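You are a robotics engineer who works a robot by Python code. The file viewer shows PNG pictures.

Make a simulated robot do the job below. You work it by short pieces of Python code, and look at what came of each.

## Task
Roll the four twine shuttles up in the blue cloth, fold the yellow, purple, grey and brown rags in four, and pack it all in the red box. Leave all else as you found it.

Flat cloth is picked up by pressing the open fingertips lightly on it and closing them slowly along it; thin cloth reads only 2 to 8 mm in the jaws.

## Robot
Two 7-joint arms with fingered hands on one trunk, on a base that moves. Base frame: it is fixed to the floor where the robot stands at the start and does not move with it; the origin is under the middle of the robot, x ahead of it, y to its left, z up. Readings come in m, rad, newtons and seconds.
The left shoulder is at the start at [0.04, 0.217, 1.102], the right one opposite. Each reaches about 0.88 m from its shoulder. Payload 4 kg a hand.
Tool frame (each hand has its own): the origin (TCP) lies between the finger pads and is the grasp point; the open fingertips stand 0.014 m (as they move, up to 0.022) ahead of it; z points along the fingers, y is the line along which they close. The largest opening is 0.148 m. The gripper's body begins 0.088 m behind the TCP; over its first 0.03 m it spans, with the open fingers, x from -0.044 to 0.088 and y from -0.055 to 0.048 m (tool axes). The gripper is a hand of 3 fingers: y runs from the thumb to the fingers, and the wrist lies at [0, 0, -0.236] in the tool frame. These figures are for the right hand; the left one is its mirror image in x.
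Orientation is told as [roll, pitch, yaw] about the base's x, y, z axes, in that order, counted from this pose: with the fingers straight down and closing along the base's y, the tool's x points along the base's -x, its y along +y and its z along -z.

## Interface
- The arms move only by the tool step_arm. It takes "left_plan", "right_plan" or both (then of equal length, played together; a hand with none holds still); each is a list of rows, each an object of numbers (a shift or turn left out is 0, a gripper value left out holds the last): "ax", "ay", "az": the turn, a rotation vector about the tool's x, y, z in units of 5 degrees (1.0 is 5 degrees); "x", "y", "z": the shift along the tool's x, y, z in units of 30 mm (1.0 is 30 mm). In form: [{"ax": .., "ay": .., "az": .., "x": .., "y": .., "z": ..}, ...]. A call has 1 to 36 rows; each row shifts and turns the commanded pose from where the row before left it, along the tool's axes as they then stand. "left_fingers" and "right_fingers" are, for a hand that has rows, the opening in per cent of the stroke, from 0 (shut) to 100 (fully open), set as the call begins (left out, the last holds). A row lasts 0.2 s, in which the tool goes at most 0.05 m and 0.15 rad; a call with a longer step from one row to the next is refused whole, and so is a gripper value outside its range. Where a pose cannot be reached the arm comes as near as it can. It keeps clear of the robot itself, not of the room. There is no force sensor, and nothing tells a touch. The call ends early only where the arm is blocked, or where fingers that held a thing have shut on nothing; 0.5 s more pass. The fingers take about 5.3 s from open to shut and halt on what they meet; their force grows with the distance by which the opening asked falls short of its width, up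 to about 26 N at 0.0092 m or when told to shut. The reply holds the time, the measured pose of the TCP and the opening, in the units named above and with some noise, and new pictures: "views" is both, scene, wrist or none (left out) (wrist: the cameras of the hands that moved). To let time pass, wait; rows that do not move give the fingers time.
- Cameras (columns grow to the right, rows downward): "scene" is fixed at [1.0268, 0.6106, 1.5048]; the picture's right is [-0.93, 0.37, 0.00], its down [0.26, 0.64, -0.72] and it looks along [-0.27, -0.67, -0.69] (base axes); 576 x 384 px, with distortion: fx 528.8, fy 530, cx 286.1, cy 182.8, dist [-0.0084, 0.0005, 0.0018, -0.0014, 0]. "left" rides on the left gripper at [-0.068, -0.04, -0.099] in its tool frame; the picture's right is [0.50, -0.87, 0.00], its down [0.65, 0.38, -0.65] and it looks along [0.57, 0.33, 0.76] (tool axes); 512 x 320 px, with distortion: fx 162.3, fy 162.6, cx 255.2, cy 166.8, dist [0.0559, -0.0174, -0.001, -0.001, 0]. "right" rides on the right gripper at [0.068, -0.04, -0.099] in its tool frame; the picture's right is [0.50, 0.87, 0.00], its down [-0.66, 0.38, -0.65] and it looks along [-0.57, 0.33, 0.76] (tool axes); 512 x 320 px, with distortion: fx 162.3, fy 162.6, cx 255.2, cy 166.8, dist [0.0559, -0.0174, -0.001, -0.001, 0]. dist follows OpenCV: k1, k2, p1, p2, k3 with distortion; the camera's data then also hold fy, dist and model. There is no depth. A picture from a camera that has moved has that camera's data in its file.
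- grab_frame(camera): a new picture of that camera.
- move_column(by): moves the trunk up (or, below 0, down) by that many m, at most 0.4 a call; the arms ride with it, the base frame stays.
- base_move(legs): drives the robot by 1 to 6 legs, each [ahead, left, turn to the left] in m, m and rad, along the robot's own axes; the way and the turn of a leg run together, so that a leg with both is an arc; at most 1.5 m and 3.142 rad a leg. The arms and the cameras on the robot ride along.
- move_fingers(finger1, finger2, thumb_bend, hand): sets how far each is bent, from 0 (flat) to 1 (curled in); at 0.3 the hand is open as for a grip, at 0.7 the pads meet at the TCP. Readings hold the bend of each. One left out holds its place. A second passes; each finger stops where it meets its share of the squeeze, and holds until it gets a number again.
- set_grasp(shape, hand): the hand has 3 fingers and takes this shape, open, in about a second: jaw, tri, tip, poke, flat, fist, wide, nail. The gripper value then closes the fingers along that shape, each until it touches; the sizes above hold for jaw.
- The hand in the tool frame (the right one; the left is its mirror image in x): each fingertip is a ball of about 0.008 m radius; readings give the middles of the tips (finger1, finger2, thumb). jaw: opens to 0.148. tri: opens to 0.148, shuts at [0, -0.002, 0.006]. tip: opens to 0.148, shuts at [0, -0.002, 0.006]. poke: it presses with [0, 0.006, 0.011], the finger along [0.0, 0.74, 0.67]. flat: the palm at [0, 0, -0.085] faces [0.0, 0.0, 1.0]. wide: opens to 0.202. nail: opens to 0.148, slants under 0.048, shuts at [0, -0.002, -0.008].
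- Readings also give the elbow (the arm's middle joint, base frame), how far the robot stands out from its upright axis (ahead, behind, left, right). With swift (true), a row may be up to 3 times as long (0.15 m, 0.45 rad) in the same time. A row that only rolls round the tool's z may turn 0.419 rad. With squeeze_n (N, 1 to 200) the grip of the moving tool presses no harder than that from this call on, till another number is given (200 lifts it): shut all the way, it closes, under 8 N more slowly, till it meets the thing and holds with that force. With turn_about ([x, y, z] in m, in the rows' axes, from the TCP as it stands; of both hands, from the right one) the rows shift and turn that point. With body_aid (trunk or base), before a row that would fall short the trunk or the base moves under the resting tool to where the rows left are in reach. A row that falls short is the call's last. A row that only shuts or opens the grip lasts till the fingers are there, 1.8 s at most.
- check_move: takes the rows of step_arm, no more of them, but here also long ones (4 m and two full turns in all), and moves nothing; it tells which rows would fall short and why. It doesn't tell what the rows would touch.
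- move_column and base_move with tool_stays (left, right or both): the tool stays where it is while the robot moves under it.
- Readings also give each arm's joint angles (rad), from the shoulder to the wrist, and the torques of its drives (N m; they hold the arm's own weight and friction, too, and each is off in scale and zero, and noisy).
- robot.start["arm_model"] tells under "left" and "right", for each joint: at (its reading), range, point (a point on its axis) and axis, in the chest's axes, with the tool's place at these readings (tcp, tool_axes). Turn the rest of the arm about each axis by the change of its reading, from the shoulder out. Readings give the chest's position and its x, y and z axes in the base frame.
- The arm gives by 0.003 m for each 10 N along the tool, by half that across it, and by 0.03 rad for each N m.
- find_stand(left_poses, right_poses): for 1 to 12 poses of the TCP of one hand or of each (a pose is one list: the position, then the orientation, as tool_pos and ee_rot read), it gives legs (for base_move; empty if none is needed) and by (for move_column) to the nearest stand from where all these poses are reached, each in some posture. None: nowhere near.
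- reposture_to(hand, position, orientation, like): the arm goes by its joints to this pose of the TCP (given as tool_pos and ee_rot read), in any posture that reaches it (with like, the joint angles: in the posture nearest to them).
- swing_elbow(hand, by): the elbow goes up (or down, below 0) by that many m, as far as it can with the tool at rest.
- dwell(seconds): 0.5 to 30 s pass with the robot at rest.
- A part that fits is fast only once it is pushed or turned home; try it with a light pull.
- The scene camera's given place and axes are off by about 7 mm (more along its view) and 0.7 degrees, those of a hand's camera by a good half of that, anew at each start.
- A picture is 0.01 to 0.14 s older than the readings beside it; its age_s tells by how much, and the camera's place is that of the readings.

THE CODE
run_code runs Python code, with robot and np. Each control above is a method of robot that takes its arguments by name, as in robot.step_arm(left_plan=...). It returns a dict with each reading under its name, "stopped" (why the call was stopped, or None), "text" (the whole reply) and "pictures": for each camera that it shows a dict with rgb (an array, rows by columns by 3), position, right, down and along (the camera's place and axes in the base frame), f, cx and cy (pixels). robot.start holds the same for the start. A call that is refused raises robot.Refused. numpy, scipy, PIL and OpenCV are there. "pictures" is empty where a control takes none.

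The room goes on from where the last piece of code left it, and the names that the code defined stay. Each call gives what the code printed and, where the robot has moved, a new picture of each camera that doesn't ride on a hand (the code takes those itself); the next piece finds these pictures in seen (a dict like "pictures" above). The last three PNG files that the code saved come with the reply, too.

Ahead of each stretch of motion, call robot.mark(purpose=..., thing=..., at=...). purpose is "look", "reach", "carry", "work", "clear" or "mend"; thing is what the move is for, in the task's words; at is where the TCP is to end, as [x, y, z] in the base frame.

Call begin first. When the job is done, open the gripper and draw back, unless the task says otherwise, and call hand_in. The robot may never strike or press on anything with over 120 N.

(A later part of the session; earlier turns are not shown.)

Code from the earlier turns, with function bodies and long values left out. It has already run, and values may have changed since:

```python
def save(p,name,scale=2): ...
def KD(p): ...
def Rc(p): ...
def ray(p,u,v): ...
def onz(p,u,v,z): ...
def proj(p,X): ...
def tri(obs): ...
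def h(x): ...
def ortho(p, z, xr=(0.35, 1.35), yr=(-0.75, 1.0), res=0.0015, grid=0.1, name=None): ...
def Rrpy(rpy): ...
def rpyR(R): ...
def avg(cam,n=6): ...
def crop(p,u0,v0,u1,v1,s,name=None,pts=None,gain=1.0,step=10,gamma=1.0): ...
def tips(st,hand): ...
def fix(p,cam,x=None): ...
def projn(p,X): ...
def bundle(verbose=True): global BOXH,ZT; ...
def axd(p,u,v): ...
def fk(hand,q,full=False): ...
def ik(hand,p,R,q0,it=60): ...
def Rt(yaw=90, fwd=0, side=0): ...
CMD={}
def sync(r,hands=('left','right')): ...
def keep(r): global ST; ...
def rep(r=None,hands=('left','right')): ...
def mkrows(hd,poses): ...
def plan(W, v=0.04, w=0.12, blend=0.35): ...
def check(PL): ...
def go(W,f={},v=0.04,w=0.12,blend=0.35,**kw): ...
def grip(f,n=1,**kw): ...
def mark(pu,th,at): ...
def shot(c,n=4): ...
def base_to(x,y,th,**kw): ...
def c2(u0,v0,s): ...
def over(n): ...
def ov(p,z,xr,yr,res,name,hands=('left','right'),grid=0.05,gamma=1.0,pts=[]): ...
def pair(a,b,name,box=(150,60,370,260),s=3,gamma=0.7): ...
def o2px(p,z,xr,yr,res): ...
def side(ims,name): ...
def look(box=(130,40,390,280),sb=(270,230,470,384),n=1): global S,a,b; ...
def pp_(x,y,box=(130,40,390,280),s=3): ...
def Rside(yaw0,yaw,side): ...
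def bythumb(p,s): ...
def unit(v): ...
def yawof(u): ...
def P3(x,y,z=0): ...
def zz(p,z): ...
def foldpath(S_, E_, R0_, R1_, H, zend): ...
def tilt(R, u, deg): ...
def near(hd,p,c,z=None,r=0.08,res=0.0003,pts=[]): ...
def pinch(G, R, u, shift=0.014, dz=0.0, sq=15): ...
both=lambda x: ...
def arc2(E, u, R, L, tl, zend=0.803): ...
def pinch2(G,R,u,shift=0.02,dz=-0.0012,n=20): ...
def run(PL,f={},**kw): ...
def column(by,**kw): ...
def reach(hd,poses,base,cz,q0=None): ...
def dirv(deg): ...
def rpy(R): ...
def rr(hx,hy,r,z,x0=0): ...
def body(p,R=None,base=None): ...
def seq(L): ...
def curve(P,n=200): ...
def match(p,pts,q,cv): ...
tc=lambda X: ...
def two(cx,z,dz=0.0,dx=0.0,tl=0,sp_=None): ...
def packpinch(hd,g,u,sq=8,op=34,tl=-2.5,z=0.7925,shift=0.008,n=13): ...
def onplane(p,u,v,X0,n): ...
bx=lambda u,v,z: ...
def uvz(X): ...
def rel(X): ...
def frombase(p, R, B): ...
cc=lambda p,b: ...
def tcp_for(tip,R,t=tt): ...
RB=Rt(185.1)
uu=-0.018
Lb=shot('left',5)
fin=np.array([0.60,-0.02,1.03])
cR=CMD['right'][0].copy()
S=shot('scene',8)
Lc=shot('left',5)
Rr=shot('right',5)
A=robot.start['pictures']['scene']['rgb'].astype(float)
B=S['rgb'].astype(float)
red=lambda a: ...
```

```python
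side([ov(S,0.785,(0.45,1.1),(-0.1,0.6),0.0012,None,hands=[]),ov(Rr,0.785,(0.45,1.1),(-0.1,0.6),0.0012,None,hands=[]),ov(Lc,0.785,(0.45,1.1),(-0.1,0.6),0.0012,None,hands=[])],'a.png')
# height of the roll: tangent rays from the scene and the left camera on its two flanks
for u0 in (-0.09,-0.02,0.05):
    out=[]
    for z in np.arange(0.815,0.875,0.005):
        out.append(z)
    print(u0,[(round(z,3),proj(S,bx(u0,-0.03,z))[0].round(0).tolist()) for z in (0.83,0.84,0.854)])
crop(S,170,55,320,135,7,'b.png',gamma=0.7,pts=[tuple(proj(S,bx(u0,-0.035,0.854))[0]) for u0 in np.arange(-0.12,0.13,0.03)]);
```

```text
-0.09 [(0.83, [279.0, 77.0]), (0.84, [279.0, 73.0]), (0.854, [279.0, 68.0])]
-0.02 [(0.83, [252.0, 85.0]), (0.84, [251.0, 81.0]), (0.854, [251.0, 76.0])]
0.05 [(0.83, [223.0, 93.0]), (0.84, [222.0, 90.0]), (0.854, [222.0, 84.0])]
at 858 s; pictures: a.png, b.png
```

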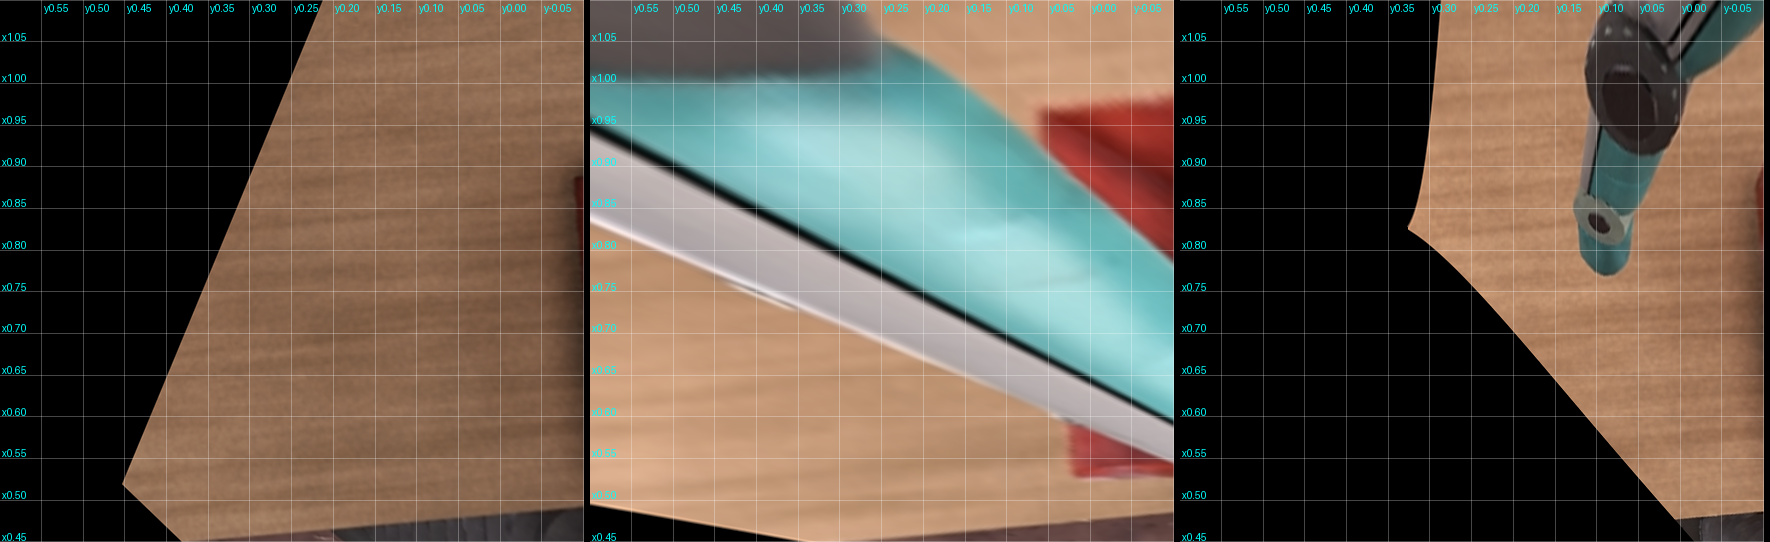

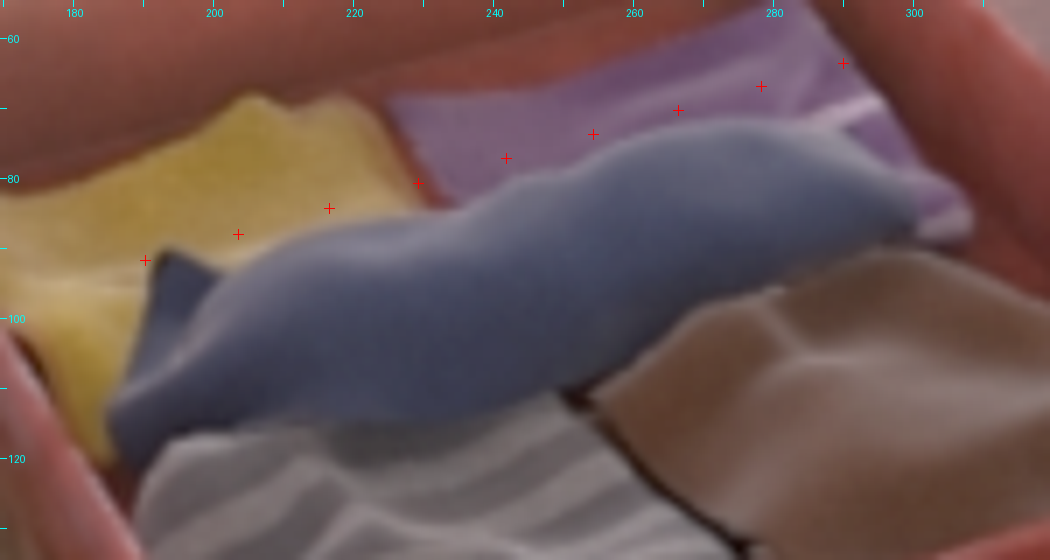

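Request:
hand_in()

```text
Handed in.
```

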